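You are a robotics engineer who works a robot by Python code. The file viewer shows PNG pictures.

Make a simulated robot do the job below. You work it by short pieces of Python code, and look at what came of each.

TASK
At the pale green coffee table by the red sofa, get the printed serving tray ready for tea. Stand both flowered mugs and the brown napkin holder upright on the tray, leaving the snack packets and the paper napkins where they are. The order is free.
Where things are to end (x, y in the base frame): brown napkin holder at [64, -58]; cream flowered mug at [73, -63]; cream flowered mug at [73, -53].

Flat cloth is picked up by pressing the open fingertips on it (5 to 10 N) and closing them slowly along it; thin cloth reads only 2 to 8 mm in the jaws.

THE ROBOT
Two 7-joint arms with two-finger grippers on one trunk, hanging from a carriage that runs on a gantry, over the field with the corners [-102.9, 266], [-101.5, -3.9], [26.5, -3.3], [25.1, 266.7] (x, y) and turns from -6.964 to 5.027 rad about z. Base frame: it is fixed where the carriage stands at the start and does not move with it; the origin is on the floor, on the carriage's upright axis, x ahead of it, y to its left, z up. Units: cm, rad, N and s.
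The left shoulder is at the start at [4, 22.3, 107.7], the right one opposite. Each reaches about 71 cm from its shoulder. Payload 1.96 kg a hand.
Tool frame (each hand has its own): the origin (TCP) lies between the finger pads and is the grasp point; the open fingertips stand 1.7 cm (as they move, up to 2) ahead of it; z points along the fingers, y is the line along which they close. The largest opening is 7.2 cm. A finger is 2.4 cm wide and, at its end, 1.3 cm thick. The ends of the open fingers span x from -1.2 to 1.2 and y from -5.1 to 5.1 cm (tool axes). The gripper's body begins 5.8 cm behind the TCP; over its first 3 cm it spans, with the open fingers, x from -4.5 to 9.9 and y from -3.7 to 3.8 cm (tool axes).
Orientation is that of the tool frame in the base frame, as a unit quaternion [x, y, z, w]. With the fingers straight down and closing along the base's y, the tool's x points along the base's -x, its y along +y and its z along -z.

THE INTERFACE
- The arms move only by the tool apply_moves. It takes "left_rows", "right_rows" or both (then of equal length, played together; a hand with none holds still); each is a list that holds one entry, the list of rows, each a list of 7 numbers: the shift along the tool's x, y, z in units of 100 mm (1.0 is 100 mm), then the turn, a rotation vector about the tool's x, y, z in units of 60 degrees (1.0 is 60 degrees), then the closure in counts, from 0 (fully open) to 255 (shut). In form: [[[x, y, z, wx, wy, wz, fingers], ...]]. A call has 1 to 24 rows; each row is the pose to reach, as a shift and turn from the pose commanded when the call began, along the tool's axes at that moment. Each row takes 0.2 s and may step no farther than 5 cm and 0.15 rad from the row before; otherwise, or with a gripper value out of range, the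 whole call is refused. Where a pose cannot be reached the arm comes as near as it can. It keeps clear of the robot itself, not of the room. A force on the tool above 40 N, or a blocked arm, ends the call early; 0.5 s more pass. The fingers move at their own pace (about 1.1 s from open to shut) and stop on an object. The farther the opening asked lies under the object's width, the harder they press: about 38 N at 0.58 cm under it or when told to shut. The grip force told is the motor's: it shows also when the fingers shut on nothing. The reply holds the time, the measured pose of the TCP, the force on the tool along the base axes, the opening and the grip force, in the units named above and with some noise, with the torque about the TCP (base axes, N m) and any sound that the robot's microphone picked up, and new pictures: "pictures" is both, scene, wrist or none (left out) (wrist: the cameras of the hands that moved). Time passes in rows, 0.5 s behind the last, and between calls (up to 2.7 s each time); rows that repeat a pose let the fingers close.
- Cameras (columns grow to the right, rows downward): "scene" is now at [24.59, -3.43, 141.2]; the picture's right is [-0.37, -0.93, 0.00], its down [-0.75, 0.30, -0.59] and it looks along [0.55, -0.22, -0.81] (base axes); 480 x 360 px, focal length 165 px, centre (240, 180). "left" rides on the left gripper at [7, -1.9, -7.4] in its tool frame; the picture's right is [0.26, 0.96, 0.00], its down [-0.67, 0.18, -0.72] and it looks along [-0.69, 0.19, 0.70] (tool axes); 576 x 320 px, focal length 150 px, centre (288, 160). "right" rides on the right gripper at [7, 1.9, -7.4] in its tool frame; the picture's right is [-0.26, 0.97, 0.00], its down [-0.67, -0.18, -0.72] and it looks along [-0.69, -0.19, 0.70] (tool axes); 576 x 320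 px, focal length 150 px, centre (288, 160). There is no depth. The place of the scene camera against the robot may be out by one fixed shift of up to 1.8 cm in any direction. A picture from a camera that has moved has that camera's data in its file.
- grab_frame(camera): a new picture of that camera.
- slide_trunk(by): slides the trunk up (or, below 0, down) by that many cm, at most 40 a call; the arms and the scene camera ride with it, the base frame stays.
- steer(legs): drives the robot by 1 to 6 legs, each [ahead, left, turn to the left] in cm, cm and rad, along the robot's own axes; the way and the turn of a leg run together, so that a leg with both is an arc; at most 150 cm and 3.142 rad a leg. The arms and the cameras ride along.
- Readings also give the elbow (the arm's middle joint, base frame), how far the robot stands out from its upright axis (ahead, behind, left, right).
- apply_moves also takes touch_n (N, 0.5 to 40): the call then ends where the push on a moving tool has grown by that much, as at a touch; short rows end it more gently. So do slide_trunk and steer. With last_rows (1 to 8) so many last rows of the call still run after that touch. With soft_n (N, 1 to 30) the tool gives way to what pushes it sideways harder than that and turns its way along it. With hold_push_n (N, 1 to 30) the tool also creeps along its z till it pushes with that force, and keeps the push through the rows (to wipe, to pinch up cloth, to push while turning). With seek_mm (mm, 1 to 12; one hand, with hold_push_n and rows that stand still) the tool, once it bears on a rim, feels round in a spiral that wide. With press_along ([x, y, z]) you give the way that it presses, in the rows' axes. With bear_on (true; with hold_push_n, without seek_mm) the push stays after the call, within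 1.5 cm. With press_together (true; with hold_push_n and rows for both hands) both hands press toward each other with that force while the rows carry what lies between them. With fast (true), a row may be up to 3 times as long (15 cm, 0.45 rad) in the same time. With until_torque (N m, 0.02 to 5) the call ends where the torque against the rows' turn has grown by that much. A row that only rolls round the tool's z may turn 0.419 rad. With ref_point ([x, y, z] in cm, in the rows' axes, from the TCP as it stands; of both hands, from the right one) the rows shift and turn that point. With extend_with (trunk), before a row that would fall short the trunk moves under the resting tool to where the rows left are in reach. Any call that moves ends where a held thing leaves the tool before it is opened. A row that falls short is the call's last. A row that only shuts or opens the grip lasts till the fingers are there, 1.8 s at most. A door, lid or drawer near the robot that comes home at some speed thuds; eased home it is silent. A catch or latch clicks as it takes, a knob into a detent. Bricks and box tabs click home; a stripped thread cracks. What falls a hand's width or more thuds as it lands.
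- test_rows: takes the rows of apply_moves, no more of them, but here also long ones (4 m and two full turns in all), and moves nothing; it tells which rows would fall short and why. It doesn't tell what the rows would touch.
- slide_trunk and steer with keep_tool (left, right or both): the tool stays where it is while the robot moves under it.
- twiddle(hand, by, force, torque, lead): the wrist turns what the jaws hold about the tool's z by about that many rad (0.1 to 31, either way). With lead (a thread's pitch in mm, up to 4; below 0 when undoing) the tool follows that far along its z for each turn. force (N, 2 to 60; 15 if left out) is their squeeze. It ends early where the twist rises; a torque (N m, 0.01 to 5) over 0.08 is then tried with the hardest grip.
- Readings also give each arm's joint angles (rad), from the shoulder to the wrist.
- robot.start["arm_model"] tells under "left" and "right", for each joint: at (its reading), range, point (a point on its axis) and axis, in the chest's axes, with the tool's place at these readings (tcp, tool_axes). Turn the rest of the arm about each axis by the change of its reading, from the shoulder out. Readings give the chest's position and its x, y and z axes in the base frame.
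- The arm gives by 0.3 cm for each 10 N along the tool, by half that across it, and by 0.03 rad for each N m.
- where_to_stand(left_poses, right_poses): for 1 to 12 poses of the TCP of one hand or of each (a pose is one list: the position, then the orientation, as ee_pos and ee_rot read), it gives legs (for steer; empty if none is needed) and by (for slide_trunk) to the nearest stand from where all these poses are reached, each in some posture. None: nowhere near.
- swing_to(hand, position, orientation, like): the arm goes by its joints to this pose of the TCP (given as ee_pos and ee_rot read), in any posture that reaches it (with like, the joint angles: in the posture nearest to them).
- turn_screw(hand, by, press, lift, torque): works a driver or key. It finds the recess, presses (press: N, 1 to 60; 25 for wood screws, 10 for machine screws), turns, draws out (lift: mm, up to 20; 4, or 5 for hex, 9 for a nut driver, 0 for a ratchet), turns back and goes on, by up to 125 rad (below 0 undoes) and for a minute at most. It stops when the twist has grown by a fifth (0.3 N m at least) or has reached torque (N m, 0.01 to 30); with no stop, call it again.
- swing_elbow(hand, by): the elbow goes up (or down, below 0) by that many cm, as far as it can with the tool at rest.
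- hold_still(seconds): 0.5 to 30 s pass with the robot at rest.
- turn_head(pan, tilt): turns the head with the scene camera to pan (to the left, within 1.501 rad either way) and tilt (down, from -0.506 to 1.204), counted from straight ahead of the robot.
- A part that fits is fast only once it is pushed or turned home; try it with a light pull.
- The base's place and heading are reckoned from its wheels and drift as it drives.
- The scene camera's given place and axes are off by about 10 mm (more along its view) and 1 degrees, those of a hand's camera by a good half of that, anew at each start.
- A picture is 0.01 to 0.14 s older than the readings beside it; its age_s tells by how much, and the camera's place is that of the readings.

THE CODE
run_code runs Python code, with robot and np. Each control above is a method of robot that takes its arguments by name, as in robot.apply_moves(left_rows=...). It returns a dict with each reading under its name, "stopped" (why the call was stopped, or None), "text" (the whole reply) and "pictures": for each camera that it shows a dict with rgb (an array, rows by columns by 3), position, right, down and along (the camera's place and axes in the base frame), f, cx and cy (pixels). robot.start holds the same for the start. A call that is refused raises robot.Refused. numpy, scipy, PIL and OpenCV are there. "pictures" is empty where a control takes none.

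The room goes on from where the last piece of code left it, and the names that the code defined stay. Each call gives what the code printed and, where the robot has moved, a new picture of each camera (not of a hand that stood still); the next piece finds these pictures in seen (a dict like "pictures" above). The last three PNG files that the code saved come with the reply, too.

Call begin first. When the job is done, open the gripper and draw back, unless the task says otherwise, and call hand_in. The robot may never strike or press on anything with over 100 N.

Request:
begin()

```text
The code runs in /workdir/runs/start0.
clock: 0.0
left_ee_pos: [31.12, 0.77, 77.29]
left_ee_rot: [0.0, 1.0, 0.0, 0.0]
left_force: [-0.3, -0.2, 0.3]
left_moment: [-0.02, 0.02, -0.01]
left_finger_gap: 7.18
left_grasp_force: 0.1
left_joint angles: [1.913, -0.122, 0.895, 1.777, 0.81, -0.201, 0.288]
left_elbow: [28.74, 17.1, 114.82]
right_ee_pos: [29.11, -30.24, 76.34]
right_ee_rot: [0.0, 1.0, 0.0, 0.0]
right_force: [0.9, -0.5, -0.3]
right_moment: [-0.02, -0.02, 0.03]
right_finger_gap: 7.21
right_grasp_force: 0.1
right_joint angles: [2.211, 0.188, -0.232, 2.168, -0.077, -0.033, -0.286]
right_elbow: [25.93, -27.69, 120.97]
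trunk travel left (down, up): [-40.0, 44.0]
robot x, y, heading: [-0.11, -0.09, 0.002]
stands out: [35.6, 9.4, 28.0, 35.5]
chest position: [0.0, 0.02, 107.63]
chest axes: [[1.0, 0.0, 0.0], [0.0, 1.0, 0.0], [0.0, 0.0, 1.0]]
head pan, tilt: [-0.38, 0.944]
at 0 s; pictures: scene, right, left
```

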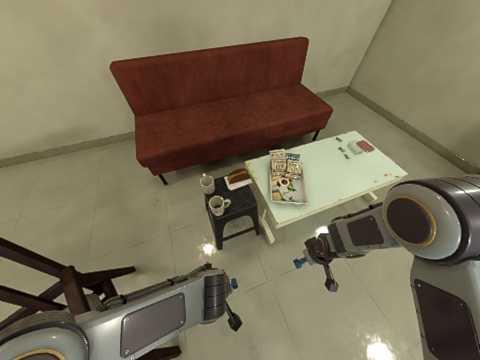

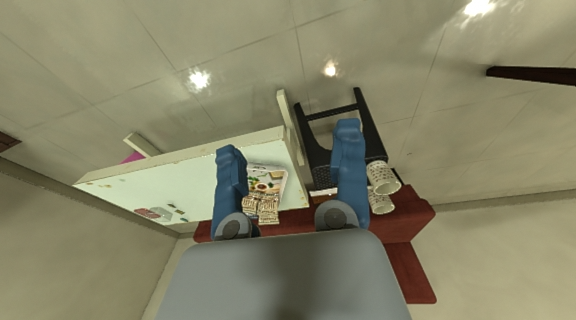

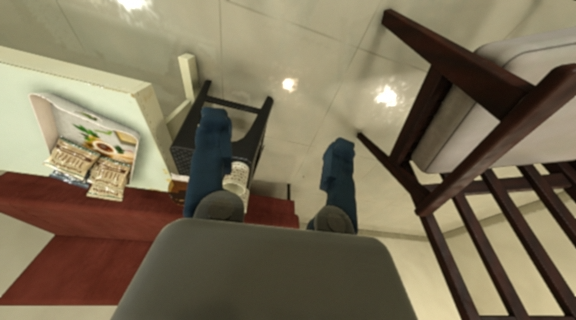

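```python
from PIL import Image
import cv2
print(robot.start.keys())
for k,p in robot.start['pictures'].items():
    print(k,{a:(b if a!='rgb' else b.shape) for a,b in p.items()})
print(robot.start['arm_model'])
def crop(p,box,s,name):
    im=Image.fromarray(p['rgb']).crop(box)
    im=im.resize((im.width*s,im.height*s),Image.LANCZOS); im.save(name)
crop(robot.start['pictures']['scene'],(180,120,340,260),7,'a.png')
```

```text
dict_keys(['stopped', 'text', 'clock', 'left_ee_pos', 'left_ee_rot', 'left_force', 'left_moment', 'left_finger_gap', 'left_grasp_force', 'left_joint angles', 'left_elbow', 'right_ee_pos', 'right_ee_rot', 'right_force', 'right_moment', 'right_finger_gap', 'right_grasp_force', 'right_joint angles', 'right_elbow', 'trunk travel left (down, up)', 'robot x, y, heading', 'stands out', 'chest position', 'chest axes', 'head pan, tilt', 'pictures', 'arm_model'])
scene {'position': array([ 24.59,  -3.43, 141.2 ]), 'right': array([-0.3706, -0.9288,  0.    ]), 'down': array([-0.7519,  0.3   , -0.5871]), 'along': array([ 0.5453, -0.2176, -0.8095]), 'f': 164.9, 'cx': 240.0, 'cy': 180.0, 'age_s': 0.024, 'rgb': (360, 480, 3)}
right {'position': array([ 22.26, -28.47,  83.71]), 'right': array([0.2619, 0.9651, 0.0011]), 'down': array([ 0.6742, -0.1837,  0.7153]), 'along': array([ 0.6906, -0.1866, -0.6988]), 'f': 149.6, 'cx': 288.0, 'cy': 160.0, 'age_s': 0.046, 'rgb': (320, 576, 3)}
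left {'position': array([24.24, -1.12, 84.68]), 'right': array([-2.612e-01,  9.652e-01, -4.000e-04]), 'down': array([0.675 , 0.183 , 0.7149]), 'along': array([ 0.6901,  0.1865, -0.6993]), 'f': 149.6, 'cx': 288.0, 'cy': 160.0, 'age_s': 0.036, 'rgb': (320, 576, 3)}
{'left': {'at': [1.91375, -0.12165, 0.8957, 1.77692, 0.81018, -0.20106, 0.28711], 'range': [[-1.15192, 2.96706], [-0.40143, 2.56563], [-2.56563, 2.56563], [0.03491, 2.51327], [-1.46608, 1.46608], [-2.00713, 2.00713], [-3.00197, 3.00197]], 'point': [[4.0, 15.79, 0.0], [4.0, 22.27, 0.0], [11.31, 21.32, 2.61], [28.7, 16.95, 6.98], [29.82, 1.22, -6.25], [31.15, 0.82, -13.05], [31.15, 0.83, -18.55]], 'axis': [[0.0, -1.0, 0.0], [-0.3362, 0.0, 0.9418], [-0.9348, 0.1214, -0.3337], [0.334, 0.6203, -0.7097], [0.9398, -0.2774, 0.1997], [-0.2831, -0.9591, -0.0001], [0.0, -0.0001, 1.0]], 'slides': [False, False, False, False, False, False, False], 'tcp': [31.15, 0.83, -30.35], 'tool_axes': [[-1.0, -0.0001, 0.0], [-0.0001, 1.0, 0.0001], [0.0, 0.0001, -1.0]]}, 'right': {'at': [2.21116, 0.18884, -0.23248, 2.16718, -0.07592, -0.03281, -0.28658], 'range': [[-1.15192, 2.96706], [-0.40143, 2.56563], [-2.56563, 2.56563], [0.03491, 2.51327], [-1.46608, 1.46608], [-2.00713, 2.00713], [-3.00197, 3.00197]], 'point': [[4.0, -15.79, 0.0], [4.0, -22.27, 0.0], [10.16, -23.74, 4.59], [26.04, -27.79, 13.06], [28.91, -30.24, -7.18], [29.12, -30.3, -14.12], [29.12, -30.3, -19.62]], 'axis': [[0.0, -1.0, 0.0], [0.5975, 0.0, -0.8019], [0.7876, -0.1877, 0.5869], [0.2842, 0.9558, -0.0757], [-0.9587, 0.2825, -0.0328], [-0.2826, -0.9592, -0.0002], [-0.0001, 0.0003, -1.0]], 'slides': [False, False, False, False, False, False, False], 'tcp': [29.12, -30.3, -31.42], 'tool_axes': [[-1.0, -0.0002, 0.0001], [-0.0002, 1.0, 0.0003], [-0.0001, 0.0003, -1.0]]}}
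at 0 s; pictures: a.png
```

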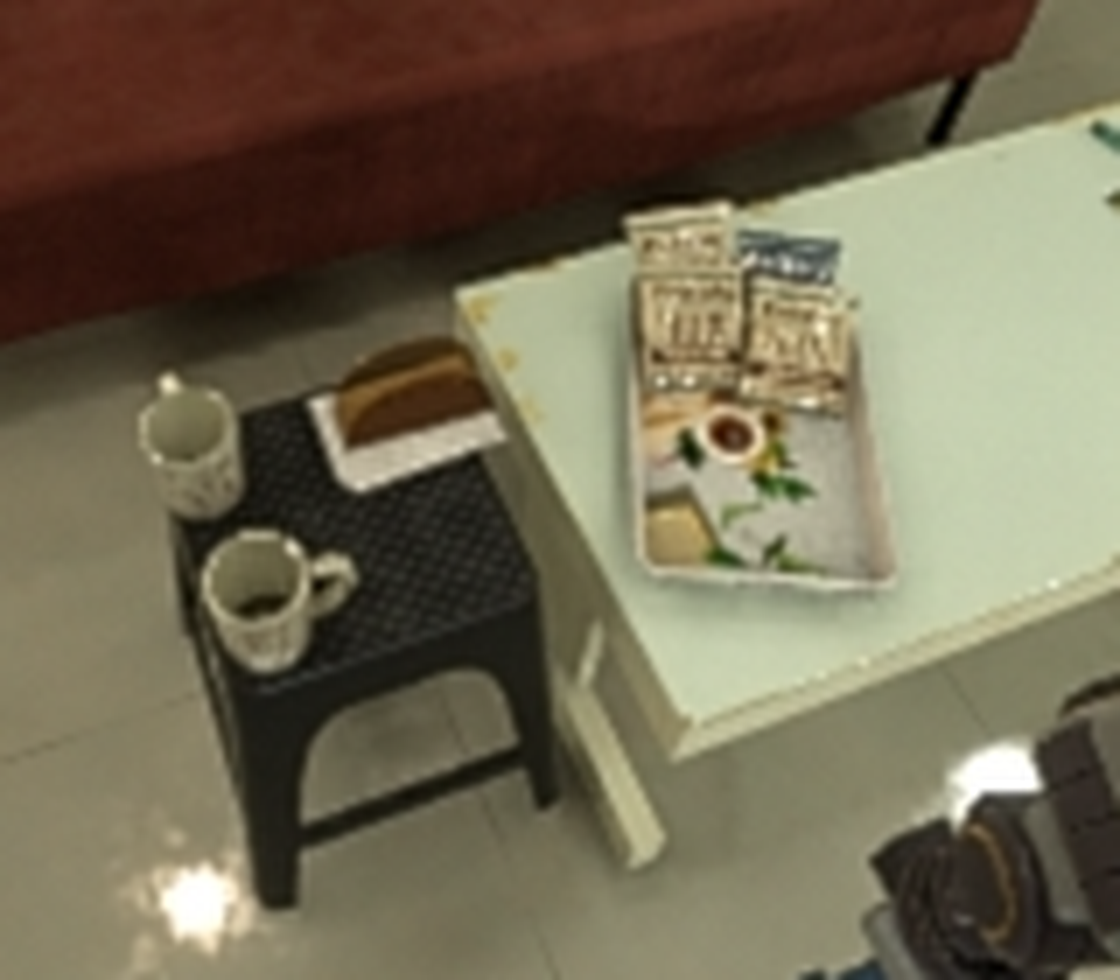

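```python
from scipy.spatial.transform import Rotation as R
np.set_printoptions(precision=2,suppress=True,linewidth=150)
def ray(p,u,v):
    d=np.array(p['along'])+np.array(p['right'])*(u-p['cx'])/p['f']+np.array(p['down'])*(v-p['cy'])/p['f']
    return np.array(p['position'],float),d/np.linalg.norm(d)
def hit(p,u,v,z):
    o,d=ray(p,u,v); return o+d*(z-o[2])/d[2]
def proj(p,X):
    X=np.asarray(X,float)-np.array(p['position'])
    a=X@np.array(p['along'])
    return np.stack([p['cx']+p['f']*(X@np.array(p['right']))/a,p['cy']+p['f']*(X@np.array(p['down']))/a],-1)
def tri(obs):
    A=np.zeros((3,3));b=np.zeros(3)
    for p,u,v in obs:
        o,d=ray(p,u,v);M=np.eye(3)-np.outer(d,d);A+=M;b+=M@o
    X=np.linalg.solve(A,b)
    return X,[proj(p,X)-np.array([u,v]) for p,u,v in obs]
S0=robot.start['pictures']['scene'];L0=robot.start['pictures']['left'];R0=robot.start['pictures']['right']
def c(u,v): return 180+u/7,120+v/7
for n,(u,v),z in [('stool foot L',(278,905),0),('stool foot R',(547,805),0),('table corner near',(693,725),45),('table corner far',(455,292),45),('tray nl',(642,575),48),('tray nr',(893,585),48),('mug1',(255,575),55),('mug2',(187,425),55),('holder',(420,400),50),('stool top nl',(255,690),45),('stool top nr',(535,595),45)]:
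    print(n,hit(S0,*c(u,v),z))
crop(R0,(200,120,420,240),5,'a.png');crop(L0,(10,70,290,230),4,'b.png')
```

```text
stool foot L [61.35 -0.39  0.  ]
stool foot R [ 60.23 -34.29   0.  ]
table corner near [ 50.42 -39.13  45.  ]
table corner far [104.38 -39.49  45.  ]
tray nl [ 63.73 -40.77  48.  ]
tray nr [ 54.42 -61.36  48.  ]
mug1 [72.85 -7.75 55.  ]
mug2 [90.07 -6.49 55.  ]
holder [ 88.29 -28.85  50.  ]
stool top nl [67.51 -4.92 45.  ]
stool top nr [ 66.82 -31.77  45.  ]
at 0 s; pictures: a.png, b.png
```

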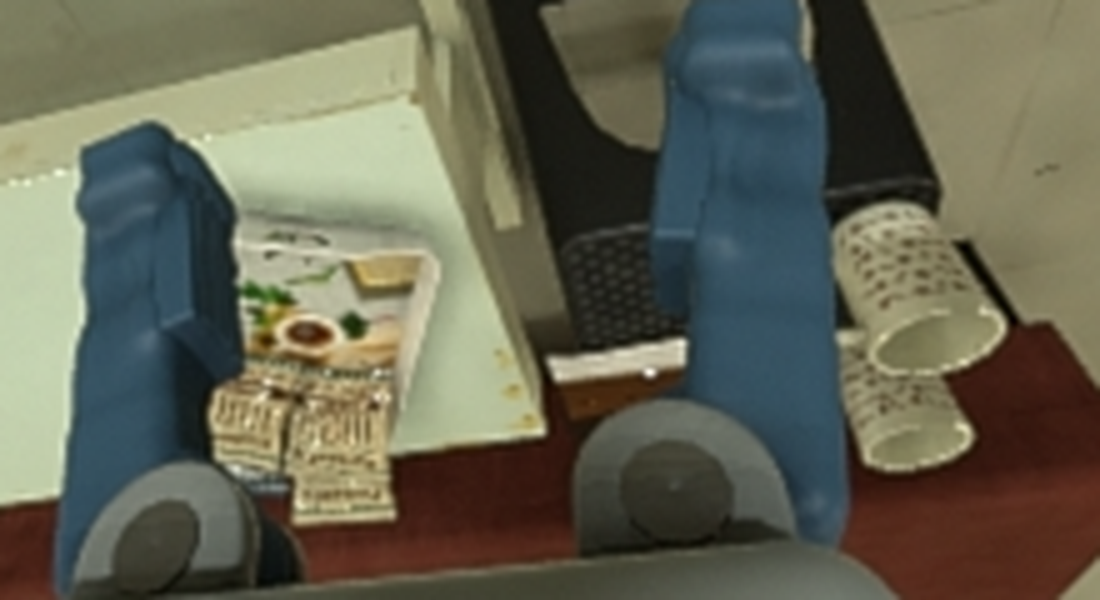

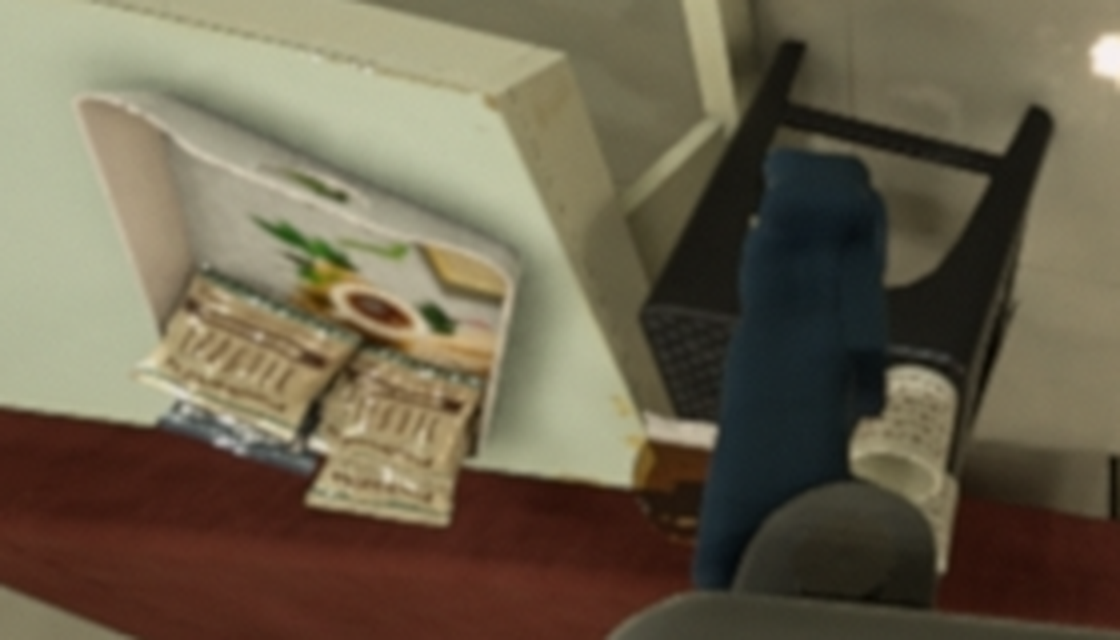

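```python
def cr(u,v): return 200+u/5,120+v/5
def cl(u,v): return 10+u/4,70+v/4
for n,obs in [('tc near',[(S0,*c(693,725)),(R0,*cr(412,97)),(L0,*cl(495,100))]),
('tc far',[(S0,*c(455,292)),(R0,*cr(545,435))]),
('tray nl',[(S0,*c(642,575)),(R0,*cr(438,258)),(L0,*cl(518,272))]),
('tray nr',[(S0,*c(893,585)),(L0,*cl(78,98))]),
('mug1',[(S0,*c(255,575)),(R0,*cr(938,342)),(L0,*cl(895,475))]),
('mug2',[(S0,*c(187,425)),(R0,*cr(918,447))]),
('stool nr',[(S0,*c(535,595)),(R0,*cr(565,240)),(L0,*cl(645,305))]),
('cup print',[(S0,*c(732,433)),(R0,*cr(312,335)),(L0,*cl(373,305))]),
]:
    print(n,*tri(obs))
```

```text
tc near [ 51.62 -38.77  43.1 ] [array([-2.08, -0.39]), array([-1.18, -1.18]), array([-4.56, -1.24])]
tc far [106.39 -39.33  41.87] [array([-1.24,  0.96]), array([-1.74,  1.19])]
tray nl [ 65.07 -40.51  46.12] [array([-1.78, -0.19]), array([-0.76, -0.81]), array([-3.85, -0.58])]
tray nr [ 56.24 -62.49  45.3 ] [array([-1.57, -0.93]), array([-6.29, -4.21])]
mug1 [72.27 -7.63 55.43] [array([-0.  ,  0.53]), array([-1.12,  0.27]), array([0.52, 0.72])]
mug2 [89.47 -6.02 55.28] [array([-0.54,  0.67]), array([-1.07,  0.84])]
stool nr [ 66.28 -30.84  46.08] [array([-0.81,  0.39]), array([-0.91,  0.37]), array([-0.81, -0.05])]
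cup print [ 76.96 -57.55  42.99] [array([-2.11,  0.97]), array([-3.18,  0.32]), array([-0.77,  1.37])]
at 0 s; pictures: none, as the robot has not moved
```

```python
r=robot.turn_head(pan=0.6,tilt=0.95);S1=r['pictures']['scene']
print(r['text'])
crop(S1,(0,0,480,360),2,'a.png')
r=robot.turn_head(pan=-0.38,tilt=0.944)
```

```text
clock: 1.6
left_ee_pos: [31.12, 0.77, 77.29]
left_ee_rot: [0.0, 1.0, 0.0, 0.0]
left_force: [-0.2, -0.5, 0.0]
left_moment: [-0.02, 0.01, 0.01]
left_finger_gap: 7.18
left_grasp_force: 0.0
left_joint angles: [1.913, -0.122, 0.895, 1.777, 0.81, -0.201, 0.288]
left_elbow: [28.74, 17.1, 114.82]
right_ee_pos: [29.11, -30.24, 76.34]
right_ee_rot: [0.0, 1.0, 0.0, 0.0]
right_force: [-0.4, 0.9, -0.2]
right_moment: [-0.02, 0.01, -0.01]
right_finger_gap: 7.21
right_grasp_force: 0.2
right_joint angles: [2.211, 0.188, -0.232, 2.168, -0.077, -0.033, -0.286]
right_elbow: [25.93, -27.69, 120.97]
trunk travel left (down, up): [-40.0, 44.0]
robot x, y, heading: [-0.11, -0.09, 0.002]
stands out: [35.6, 9.4, 28.0, 35.5]
chest position: [0.0, 0.02, 107.63]
chest axes: [[1.0, 0.0, 0.0], [0.0, 1.0, 0.0], [0.0, 0.0, 1.0]]
head pan, tilt: [0.599, 0.949]
at 3 s; pictures: scene, a.png
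```

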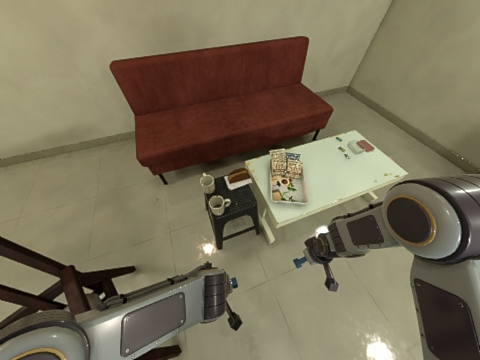

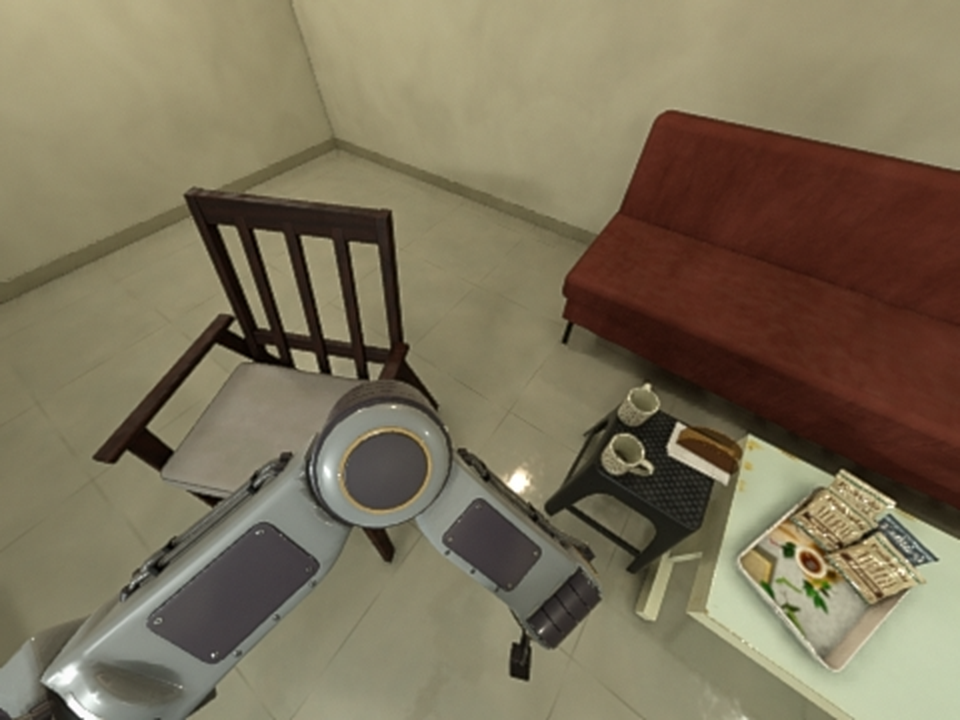

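```python
print(S1['position'])
print('front foot',hit(S1,390/2,560/2,0),'S0',hit(S0,180,350,0),'L0',hit(L0,386,12,0))
print('rear foot',hit(S0,134,268,0),hit(L0,359,134,0))
print('arm/back joint',tri([(S1,402/2,347/2),(S0,70,268),(L0,422,211)]))
for z in (90,100,110): print(z,hit(S1,390/2,212/2,z),hit(S1,188/2,192/2,z))
for z in (60,65,70): print(z,hit(S1,97/2,458/2,z),hit(S1,228/2,317/2,z))
print(hit(L0,570,70,65))
```

```text
[ 23.6    5.19 141.15]
front foot [13.94 38.6   0.  ] S0 [15.11 39.45  0.  ] L0 [15.28 37.27  0.  ]
rear foot [72.66 64.42  0.  ] [70.38 61.87  0.  ]
arm/back joint (array([62.92, 61.97, 58.93]), [array([-0.09, -0.63]), array([1.32, 0.  ]), array([ 0.59, -0.02])])
90 [81.93 75.62 90.  ] [ 55.75 133.35  90.  ]
100 [ 70.52  61.85 100.  ] [ 49.46 108.29 100.  ]
110 [ 59.12  48.08 110.  ] [ 43.18  83.24 110.  ]
60 [-7.08 99.98 60.  ] [ 38.82 117.44  60.  ]
65 [-5.19 94.14 65.  ] [ 37.88 110.52  65.  ]
70 [-3.3 88.3 70. ] [ 36.94 103.61  70.  ]
[20.61 31.89 65.  ]
at 3 s; pictures: none, as the robot has not moved
```

```python
last=r
def upd(r):
    global last
    last=r; return r
def pose(h='right'):
    return np.array(last[h+'_ee_pos'],float),R.from_quat(last[h+'_ee_rot'])
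GR={'left':0,'right':0}
def mkrows(h,pos,rot=None,grip=None,step=3.0,astep=0.1,hold=0,nmin=1):
    p0,r0=pose(h)
    if rot is None: rot=r0
    if grip is None: grip=GR[h]
    d=r0.inv().apply(np.array(pos,float)-p0); w=(r0.inv()*rot).as_rotvec()
    n=max(nmin,int(np.ceil(max(np.linalg.norm(d)/step,np.linalg.norm(w)/astep))))
    rows=[list(d*k/n/10)+list(w*k/n/(np.pi/3))+[grip] for k in range(1,n+1)]
    rows+= [rows[-1]]*hold
    return [[float(x) for x in row] for row in rows]
def brief(r,h='right'):
    print(h,'pos',r[h+'_ee_pos'],'rot',r[h+'_ee_rot'],'F',r[h+'_force'],'M',r[h+'_moment'],'gap',r[h+'_finger_gap'],'gf',r[h+'_grasp_force'],'stopped',r['stopped'])
    ex=[l for l in r['text'].split('\n') if not any(l.startswith(k) for k in ('clock','left_','right_','trunk travel','robot x','stands out','chest','head pan'))]
    if ex: print('  ',ex)
def go(pos,rot=None,grip=None,h='right',step=3.0,astep=0.1,hold=0,pictures='wrist',verbose=True,**kw):
    if grip is not None: GR[h]=grip
    if rot is None: rot=pose(h)[1]
    while True:
        rows=mkrows(h,pos,rot,grip,step,astep,hold)
        fin=len(rows)<=24
        r=upd(robot.apply_moves(**{h+'_rows':[rows[:24]]},pictures=pictures if fin else 'none',**kw))
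        if fin or r['stopped']: break
    if verbose: brief(r,h)
    return r
def test(pos,rot=None,h='right'):
    rows=mkrows(h,pos,rot,step=5,astep=0.15)
    if len(rows)>24: rows=mkrows(h,pos,rot,step=500,astep=15,nmin=24)
    return robot.test_rows(**{h+'_rows':[rows]})['text']
DOWN=R.from_quat([0,1,0,0])
def ori(yaw,tilt=0,roll=0):
    # yaw: heading of the hand's front (-x tool); tilt: fingers lean forward
    return R.from_euler('z',yaw)*R.from_euler('y',-tilt)*R.from_euler('x',roll)*DOWN
print(ori(0,0.3).apply([0,0,1]))
print(test([42,-46,72],ori(0,0.3)))
```

```text
[ 0.3   0.   -0.96]
every row is in reach
at 3 s; pictures: scene
```

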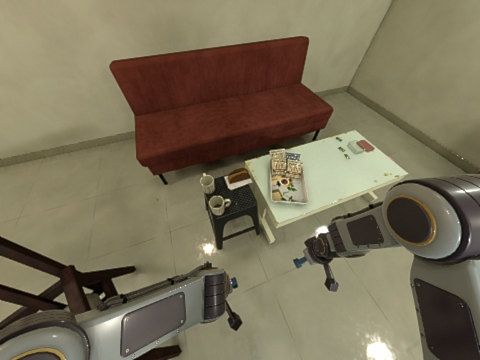

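```python
V={}
r=go([48,-46,72],ori(0,0.5));V['a']=r['pictures']['right']
crop(V['a'],(0,0,576,320),2,'a.png')
r=go([50,-26,72],ori(-0.3,0.5));V['b']=r['pictures']['right']
crop(V['b'],(0,0,576,320),2,'b.png')
```

```text
right pos [47.94, -45.99, 71.97] rot [0.001, 0.969, -0.001, 0.245] F [0.8, 1.0, -0.4] M [0.01, 0.0, -0.01] gap 7.21 gf 0.0 stopped None
   ["right joints allow a turn about the tool's z of: [4.538, -6.283]"]
right pos [50.1, -26.05, 71.92] rot [0.145, 0.958, -0.036, 0.246] F [-0.3, -0.3, 0.4] M [0.04, -0.03, -0.04] gap 7.21 gf 0.0 stopped None
   ["right joints allow a turn about the tool's z of: [4.363, -3.665]"]
at 8 s; pictures: scene, right, a.png, b.png
```

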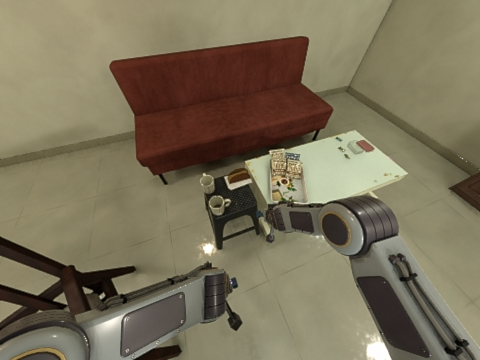

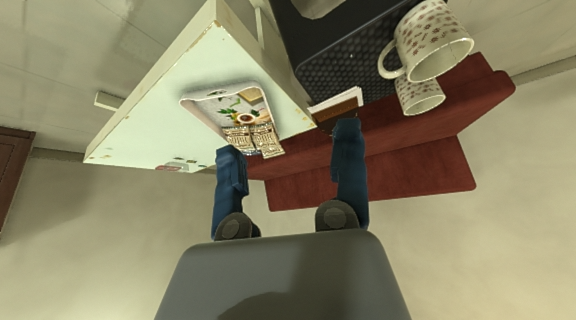

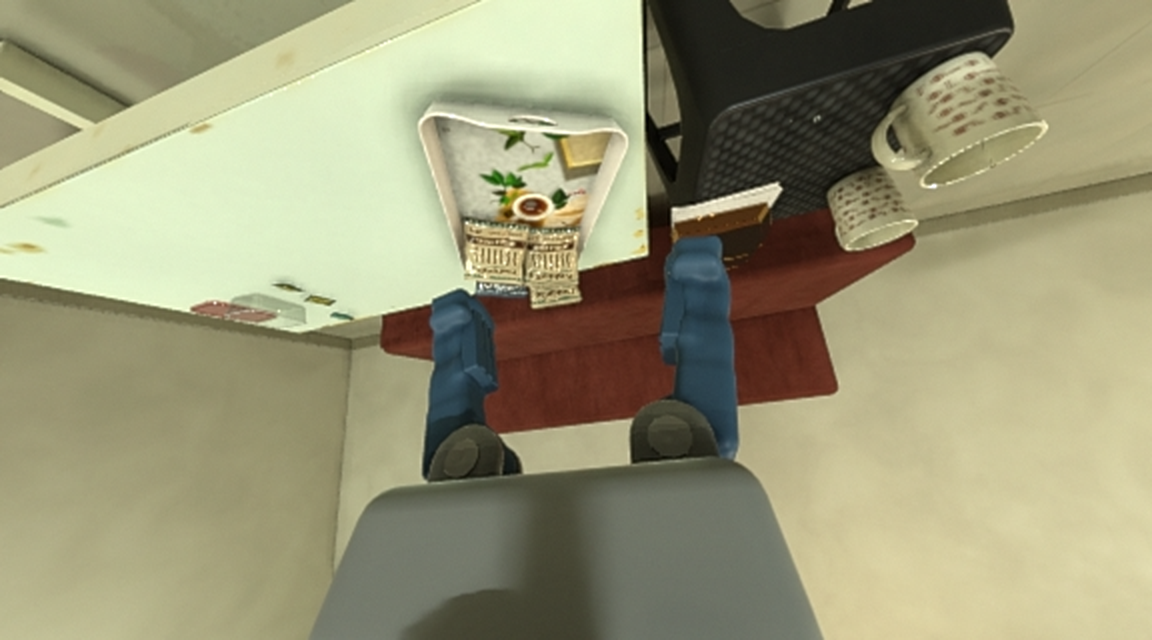

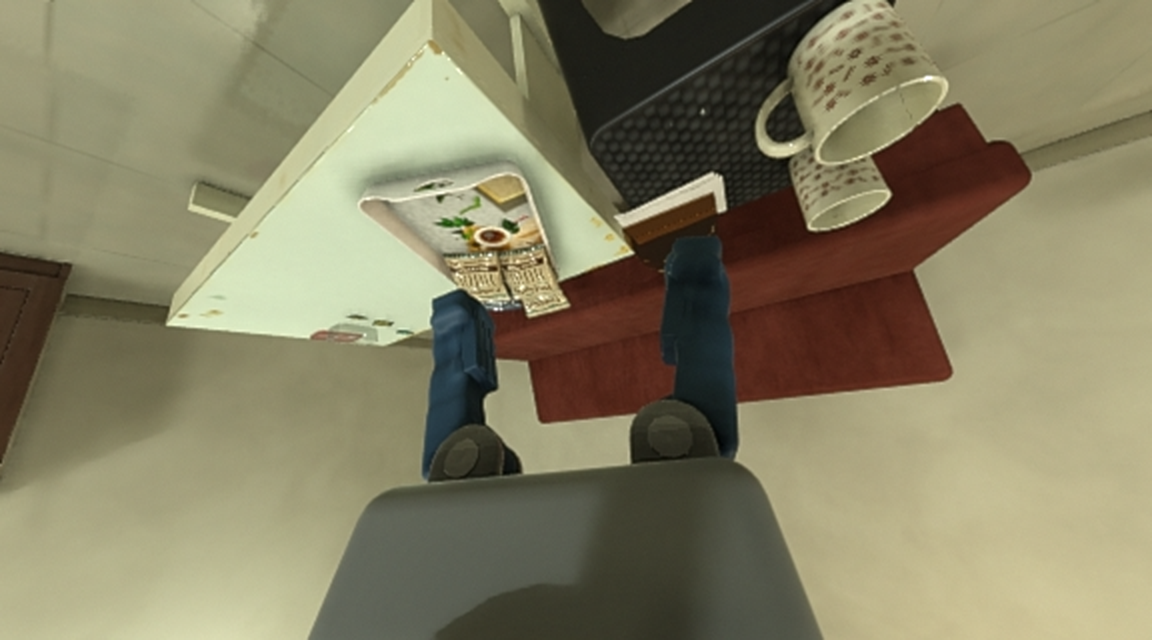

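```python
print(tri([(V['a'],532/2,207/2),(V['b'],492/2,237/2),(R0,*cr(312,335))]))
print('far corner',tri([(V['a'],648/2,254/2),(V['b'],633/2,254/2),(R0,*cr(545,435))]))
print('near corner',tri([(V['b'],432/2,40/2),(R0,*cr(412,97))]))
crop(V['a'],(200,40,400,165),6,'a.png');crop(V['b'],(170,70,380,170),6,'b.png')
```

```text
(array([ 78.81, -57.17,  41.86]), [array([ 0.55, -0.34]), array([ 0.27, -0.31]), array([-0.67,  0.35])])
far corner (array([105.35, -38.23,  41.92]), [array([0.12, 0.11]), array([ 0.05, -0.46]), array([-0.19,  0.24])])
near corner (array([ 53.21, -38.8 ,  41.6 ]), [array([-0.01,  0.8 ]), array([ 0.18, -0.27])])
at 8 s; pictures: a.png, b.png
```

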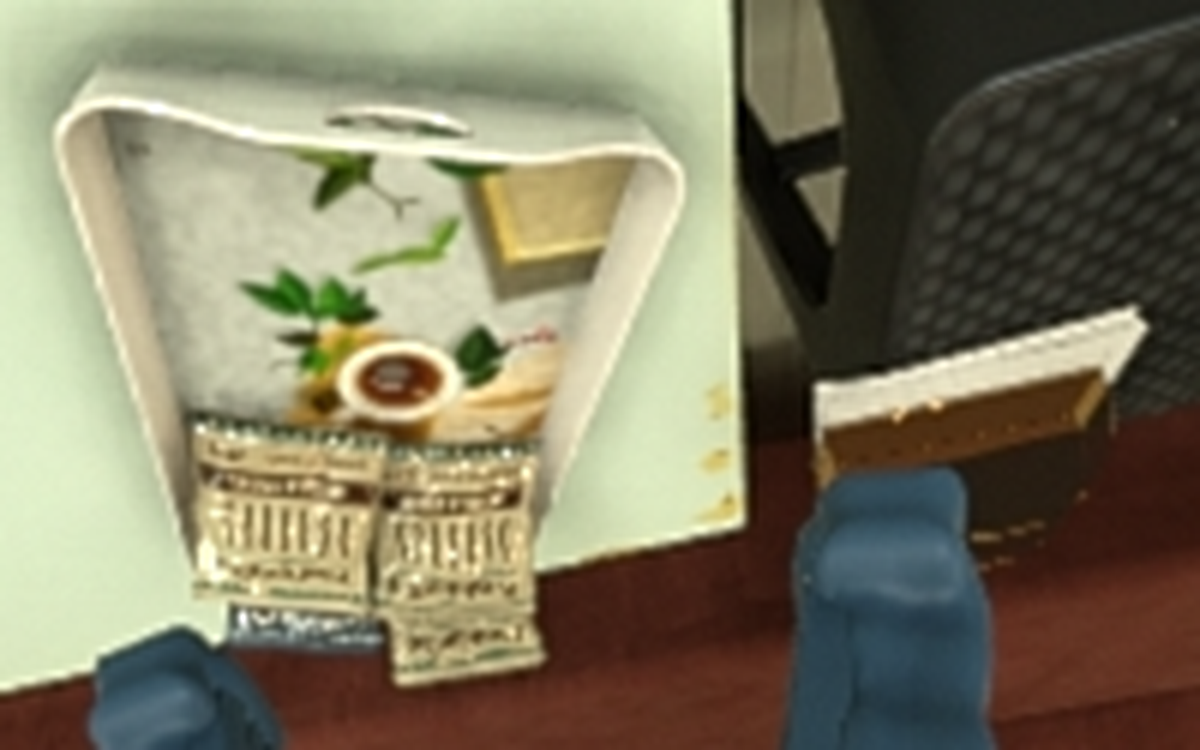

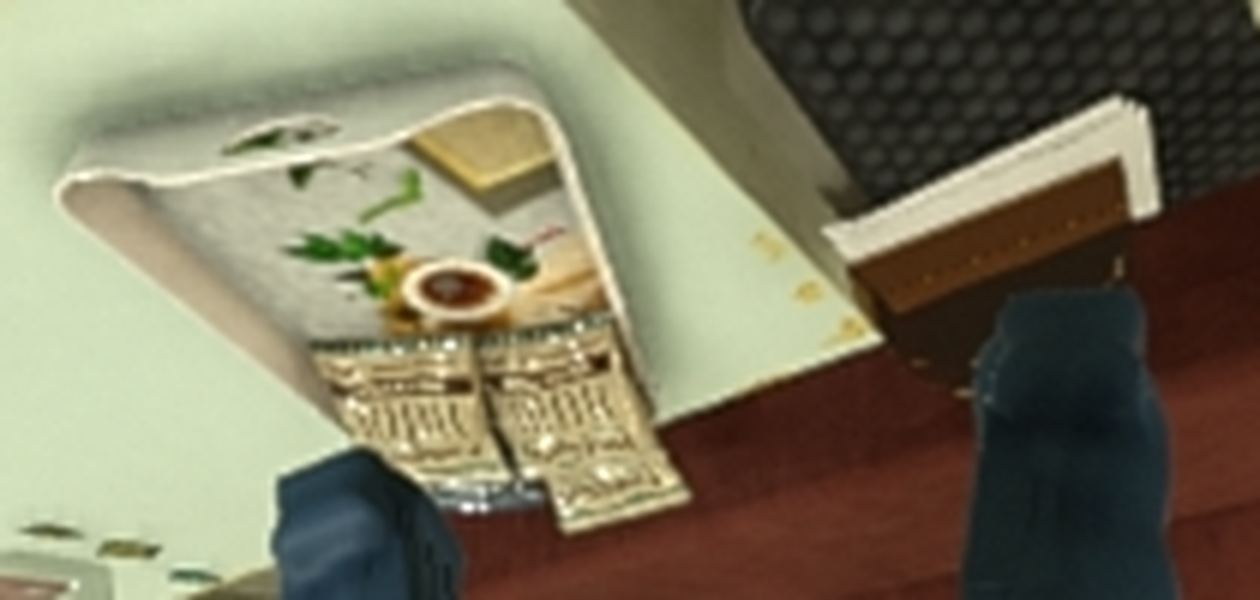

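```python
r=go([33,-35,84],ori(0,0),pictures='none')
r=go([30,4,87],ori(0,0),h='left',pictures='none')
r=upd(robot.steer(legs=[[25.5,-2.4,0],[0,0,0.6]]));print(r['text'])
r=upd(robot.turn_head(pan=-1.1,tilt=1.15))
```

```text
right pos [33.0, -35.01, 84.27] rot [-0.001, 1.0, 0.0, 0.001] F [-0.3, 0.2, 0.6] M [0.01, -0.02, -0.02] gap 7.21 gf 0.0 stopped None
   ["right joints allow a turn about the tool's z of: [3.665, -2.793]"]
left pos [30.07, 4.03, 87.14] rot [0.0, 1.0, -0.001, 0.001] F [-0.5, -0.4, 0.1] M [0.02, -0.02, -0.01] gap 7.18 gf 0.1 stopped None
   ["left joints allow a turn about the tool's z of: [3.491, -2.793]"]
clock: 14.6
left_ee_pos: [48.41, 17.64, 86.98]
left_ee_rot: [-0.294, 0.956, 0.001, 0.0]
left_force: [-0.8, 0.1, 0.4]
left_moment: [0.0, 0.01, -0.02]
left_finger_gap: 7.18
left_grasp_force: 0.1
left_joint angles: [2.201, 0.084, 1.03, 2.035, 0.876, -0.365, 0.335]
left_elbow: [34.8, 30.6, 121.75]
right_ee_pos: [72.72, -12.95, 84.24]
right_ee_rot: [-0.294, 0.956, 0.001, 0.0]
right_force: [-0.7, 0.6, -0.3]
right_moment: [-0.01, -0.01, 0.01]
right_finger_gap: 7.21
right_grasp_force: 0.1
right_joint angles: [2.51, 0.33, -0.271, 2.061, 0.099, -0.382, -0.45]
right_elbow: [60.61, -16.86, 125.58]
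trunk travel left (down, up): [-40.0, 44.0]
robot x, y, heading: [26.14, -2.56, 0.594]
stands out: [37.5, 9.4, 29.1, 40.2]
chest position: [25.78, -2.39, 107.72]
chest axes: [[0.8275, 0.5615, 0.0], [-0.5615, 0.8275, -0.0001], [0.0, 0.0001, 1.0]]
head pan, tilt: [-0.379, 0.946]
at 16 s; pictures: scene, right, left
```

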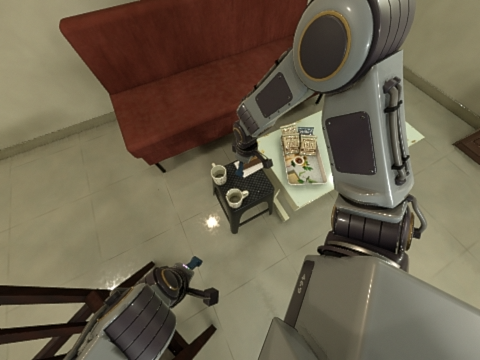

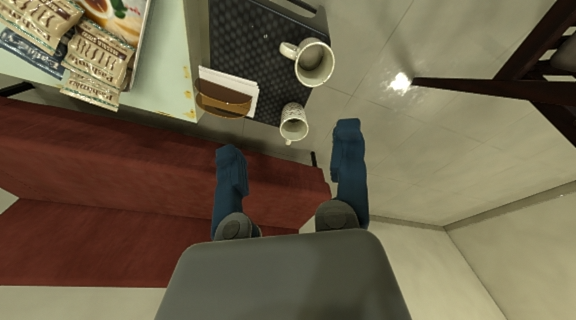

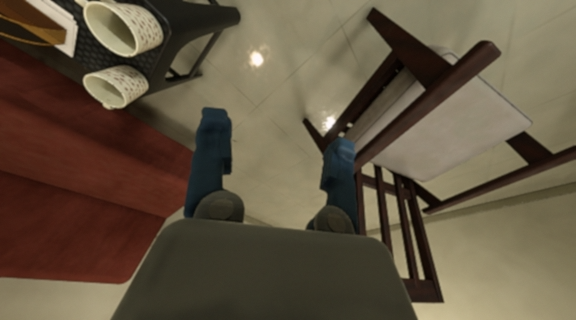

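```python
V['c']=seen['right']
r=upd(robot.slide_trunk(by=-14));brief(r);print(r['chest position'])
r=go([74,-18,68],ori(0,0));V['d']=r['pictures']['right']
crop(V['d'],(100,0,476,200),3,'a.png')
crop(V['c'],(150,0,390,160),5,'b.png')
```

```text
right pos [72.86, -12.95, 70.32] rot [-0.294, 0.956, 0.001, 0.0] F [0.0, 0.7, 0.2] M [0.0, 0.01, -0.01] gap 7.21 gf 0.1 stopped None
[25.73, -2.56, 93.57]
right pos [73.8, -18.06, 67.98] rot [-0.001, 1.0, 0.002, 0.0] F [0.4, 0.5, 0.7] M [0.03, -0.03, -0.01] gap 7.21 gf 0.0 stopped None
   ["right joints allow a turn about the tool's z of: [3.316, -3.316]"]
at 20 s; pictures: scene, right, left, a.png, b.png
```

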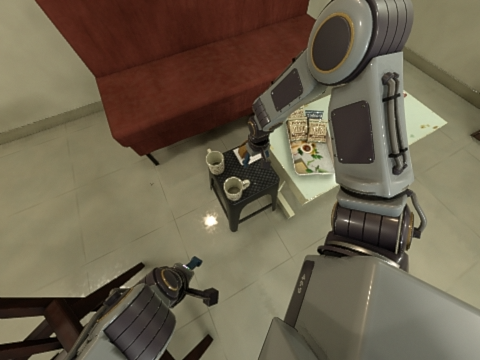

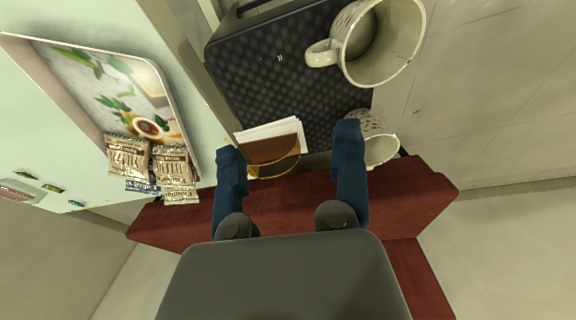

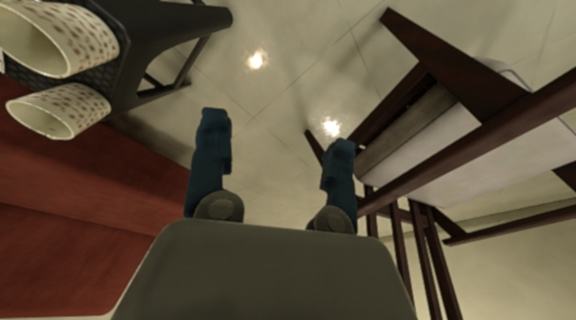

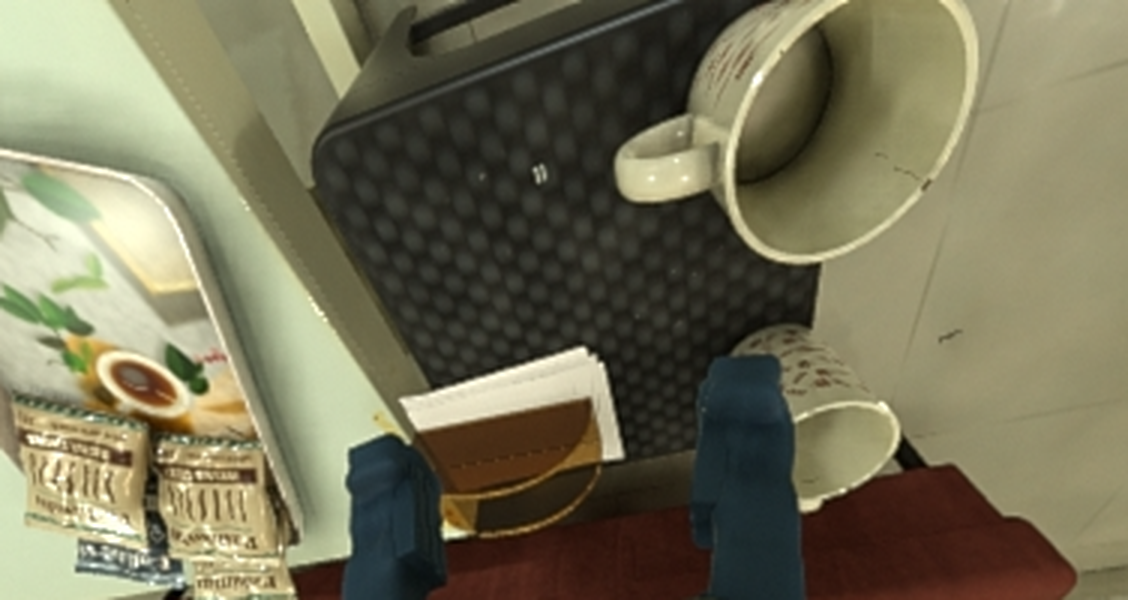

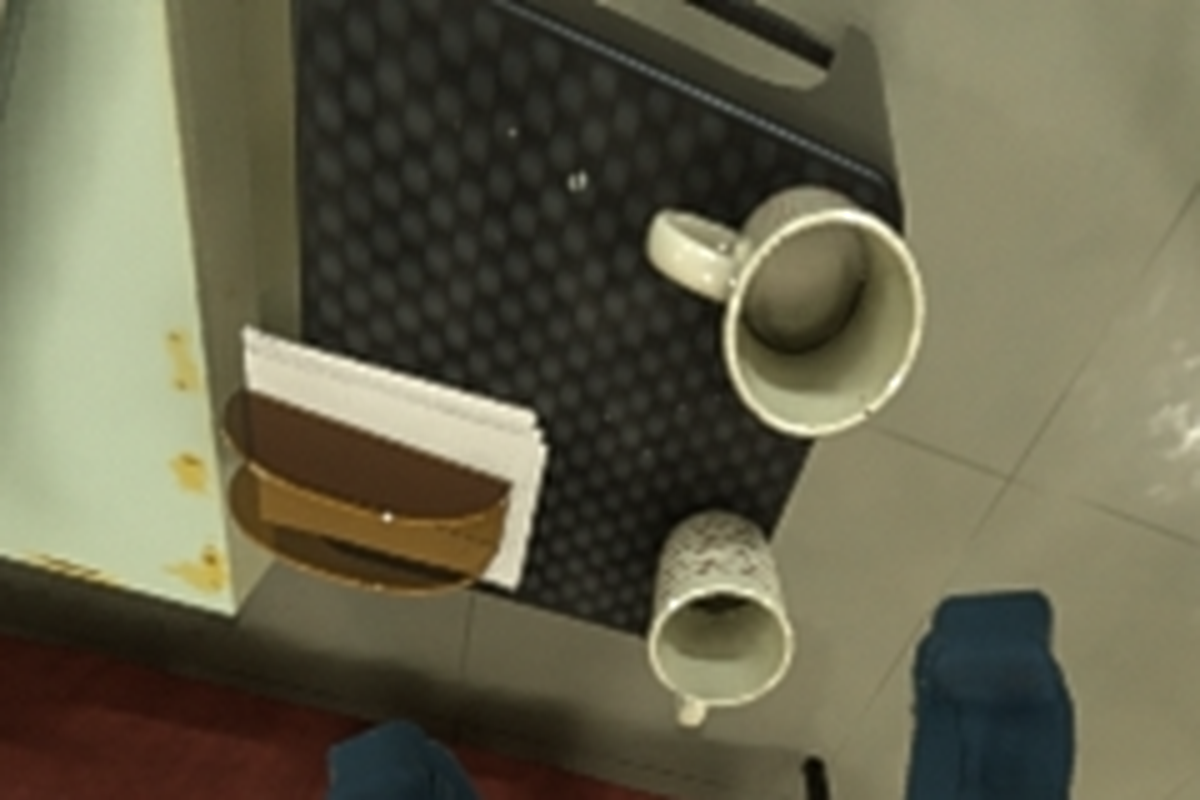

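```python
for nm,p,o in [('e',[84,-27,66],ori(0,0.05)),('f',[80,-34,64],ori(1.0,0.0)),('g',[70,-52,64],ori(-0.4,0.0))]:
    t=test(p,o);print(nm,t)
    if 'every row' in t:
        r=go(p,o);V[nm]=r['pictures']['right'];crop(V[nm],(60,0,516,240),3,nm+'.png')
```

```text
e every row is in reach
right pos [84.02, -26.9, 66.03] rot [-0.001, 1.0, 0.0, 0.021] F [1.0, -0.4, -0.4] M [-0.01, 0.0, 0.02] gap 7.21 gf 0.1 stopped None
   ["right joints allow a turn about the tool's z of: [3.84, -3.665]"]
f every row is in reach
right pos [80.07, -33.85, 64.12] rot [-0.478, 0.879, -0.001, 0.003] F [0.3, -1.0, -0.2] M [-0.02, -0.02, 0.0] gap 7.21 gf 0.0 stopped None
   ["right joints allow a turn about the tool's z of: [5.061, -2.443]"]
g every row is in reach
right pos [70.02, -52.13, 63.93] rot [0.199, 0.98, -0.003, -0.001] F [0.2, 0.5, -0.3] M [0.0, 0.03, 0.02] gap 7.21 gf 0.1 stopped None
   ["right joints allow a turn about the tool's z of: [3.491, -3.491]"]
at 27 s; pictures: scene, right, e.png, f.png, g.png
```

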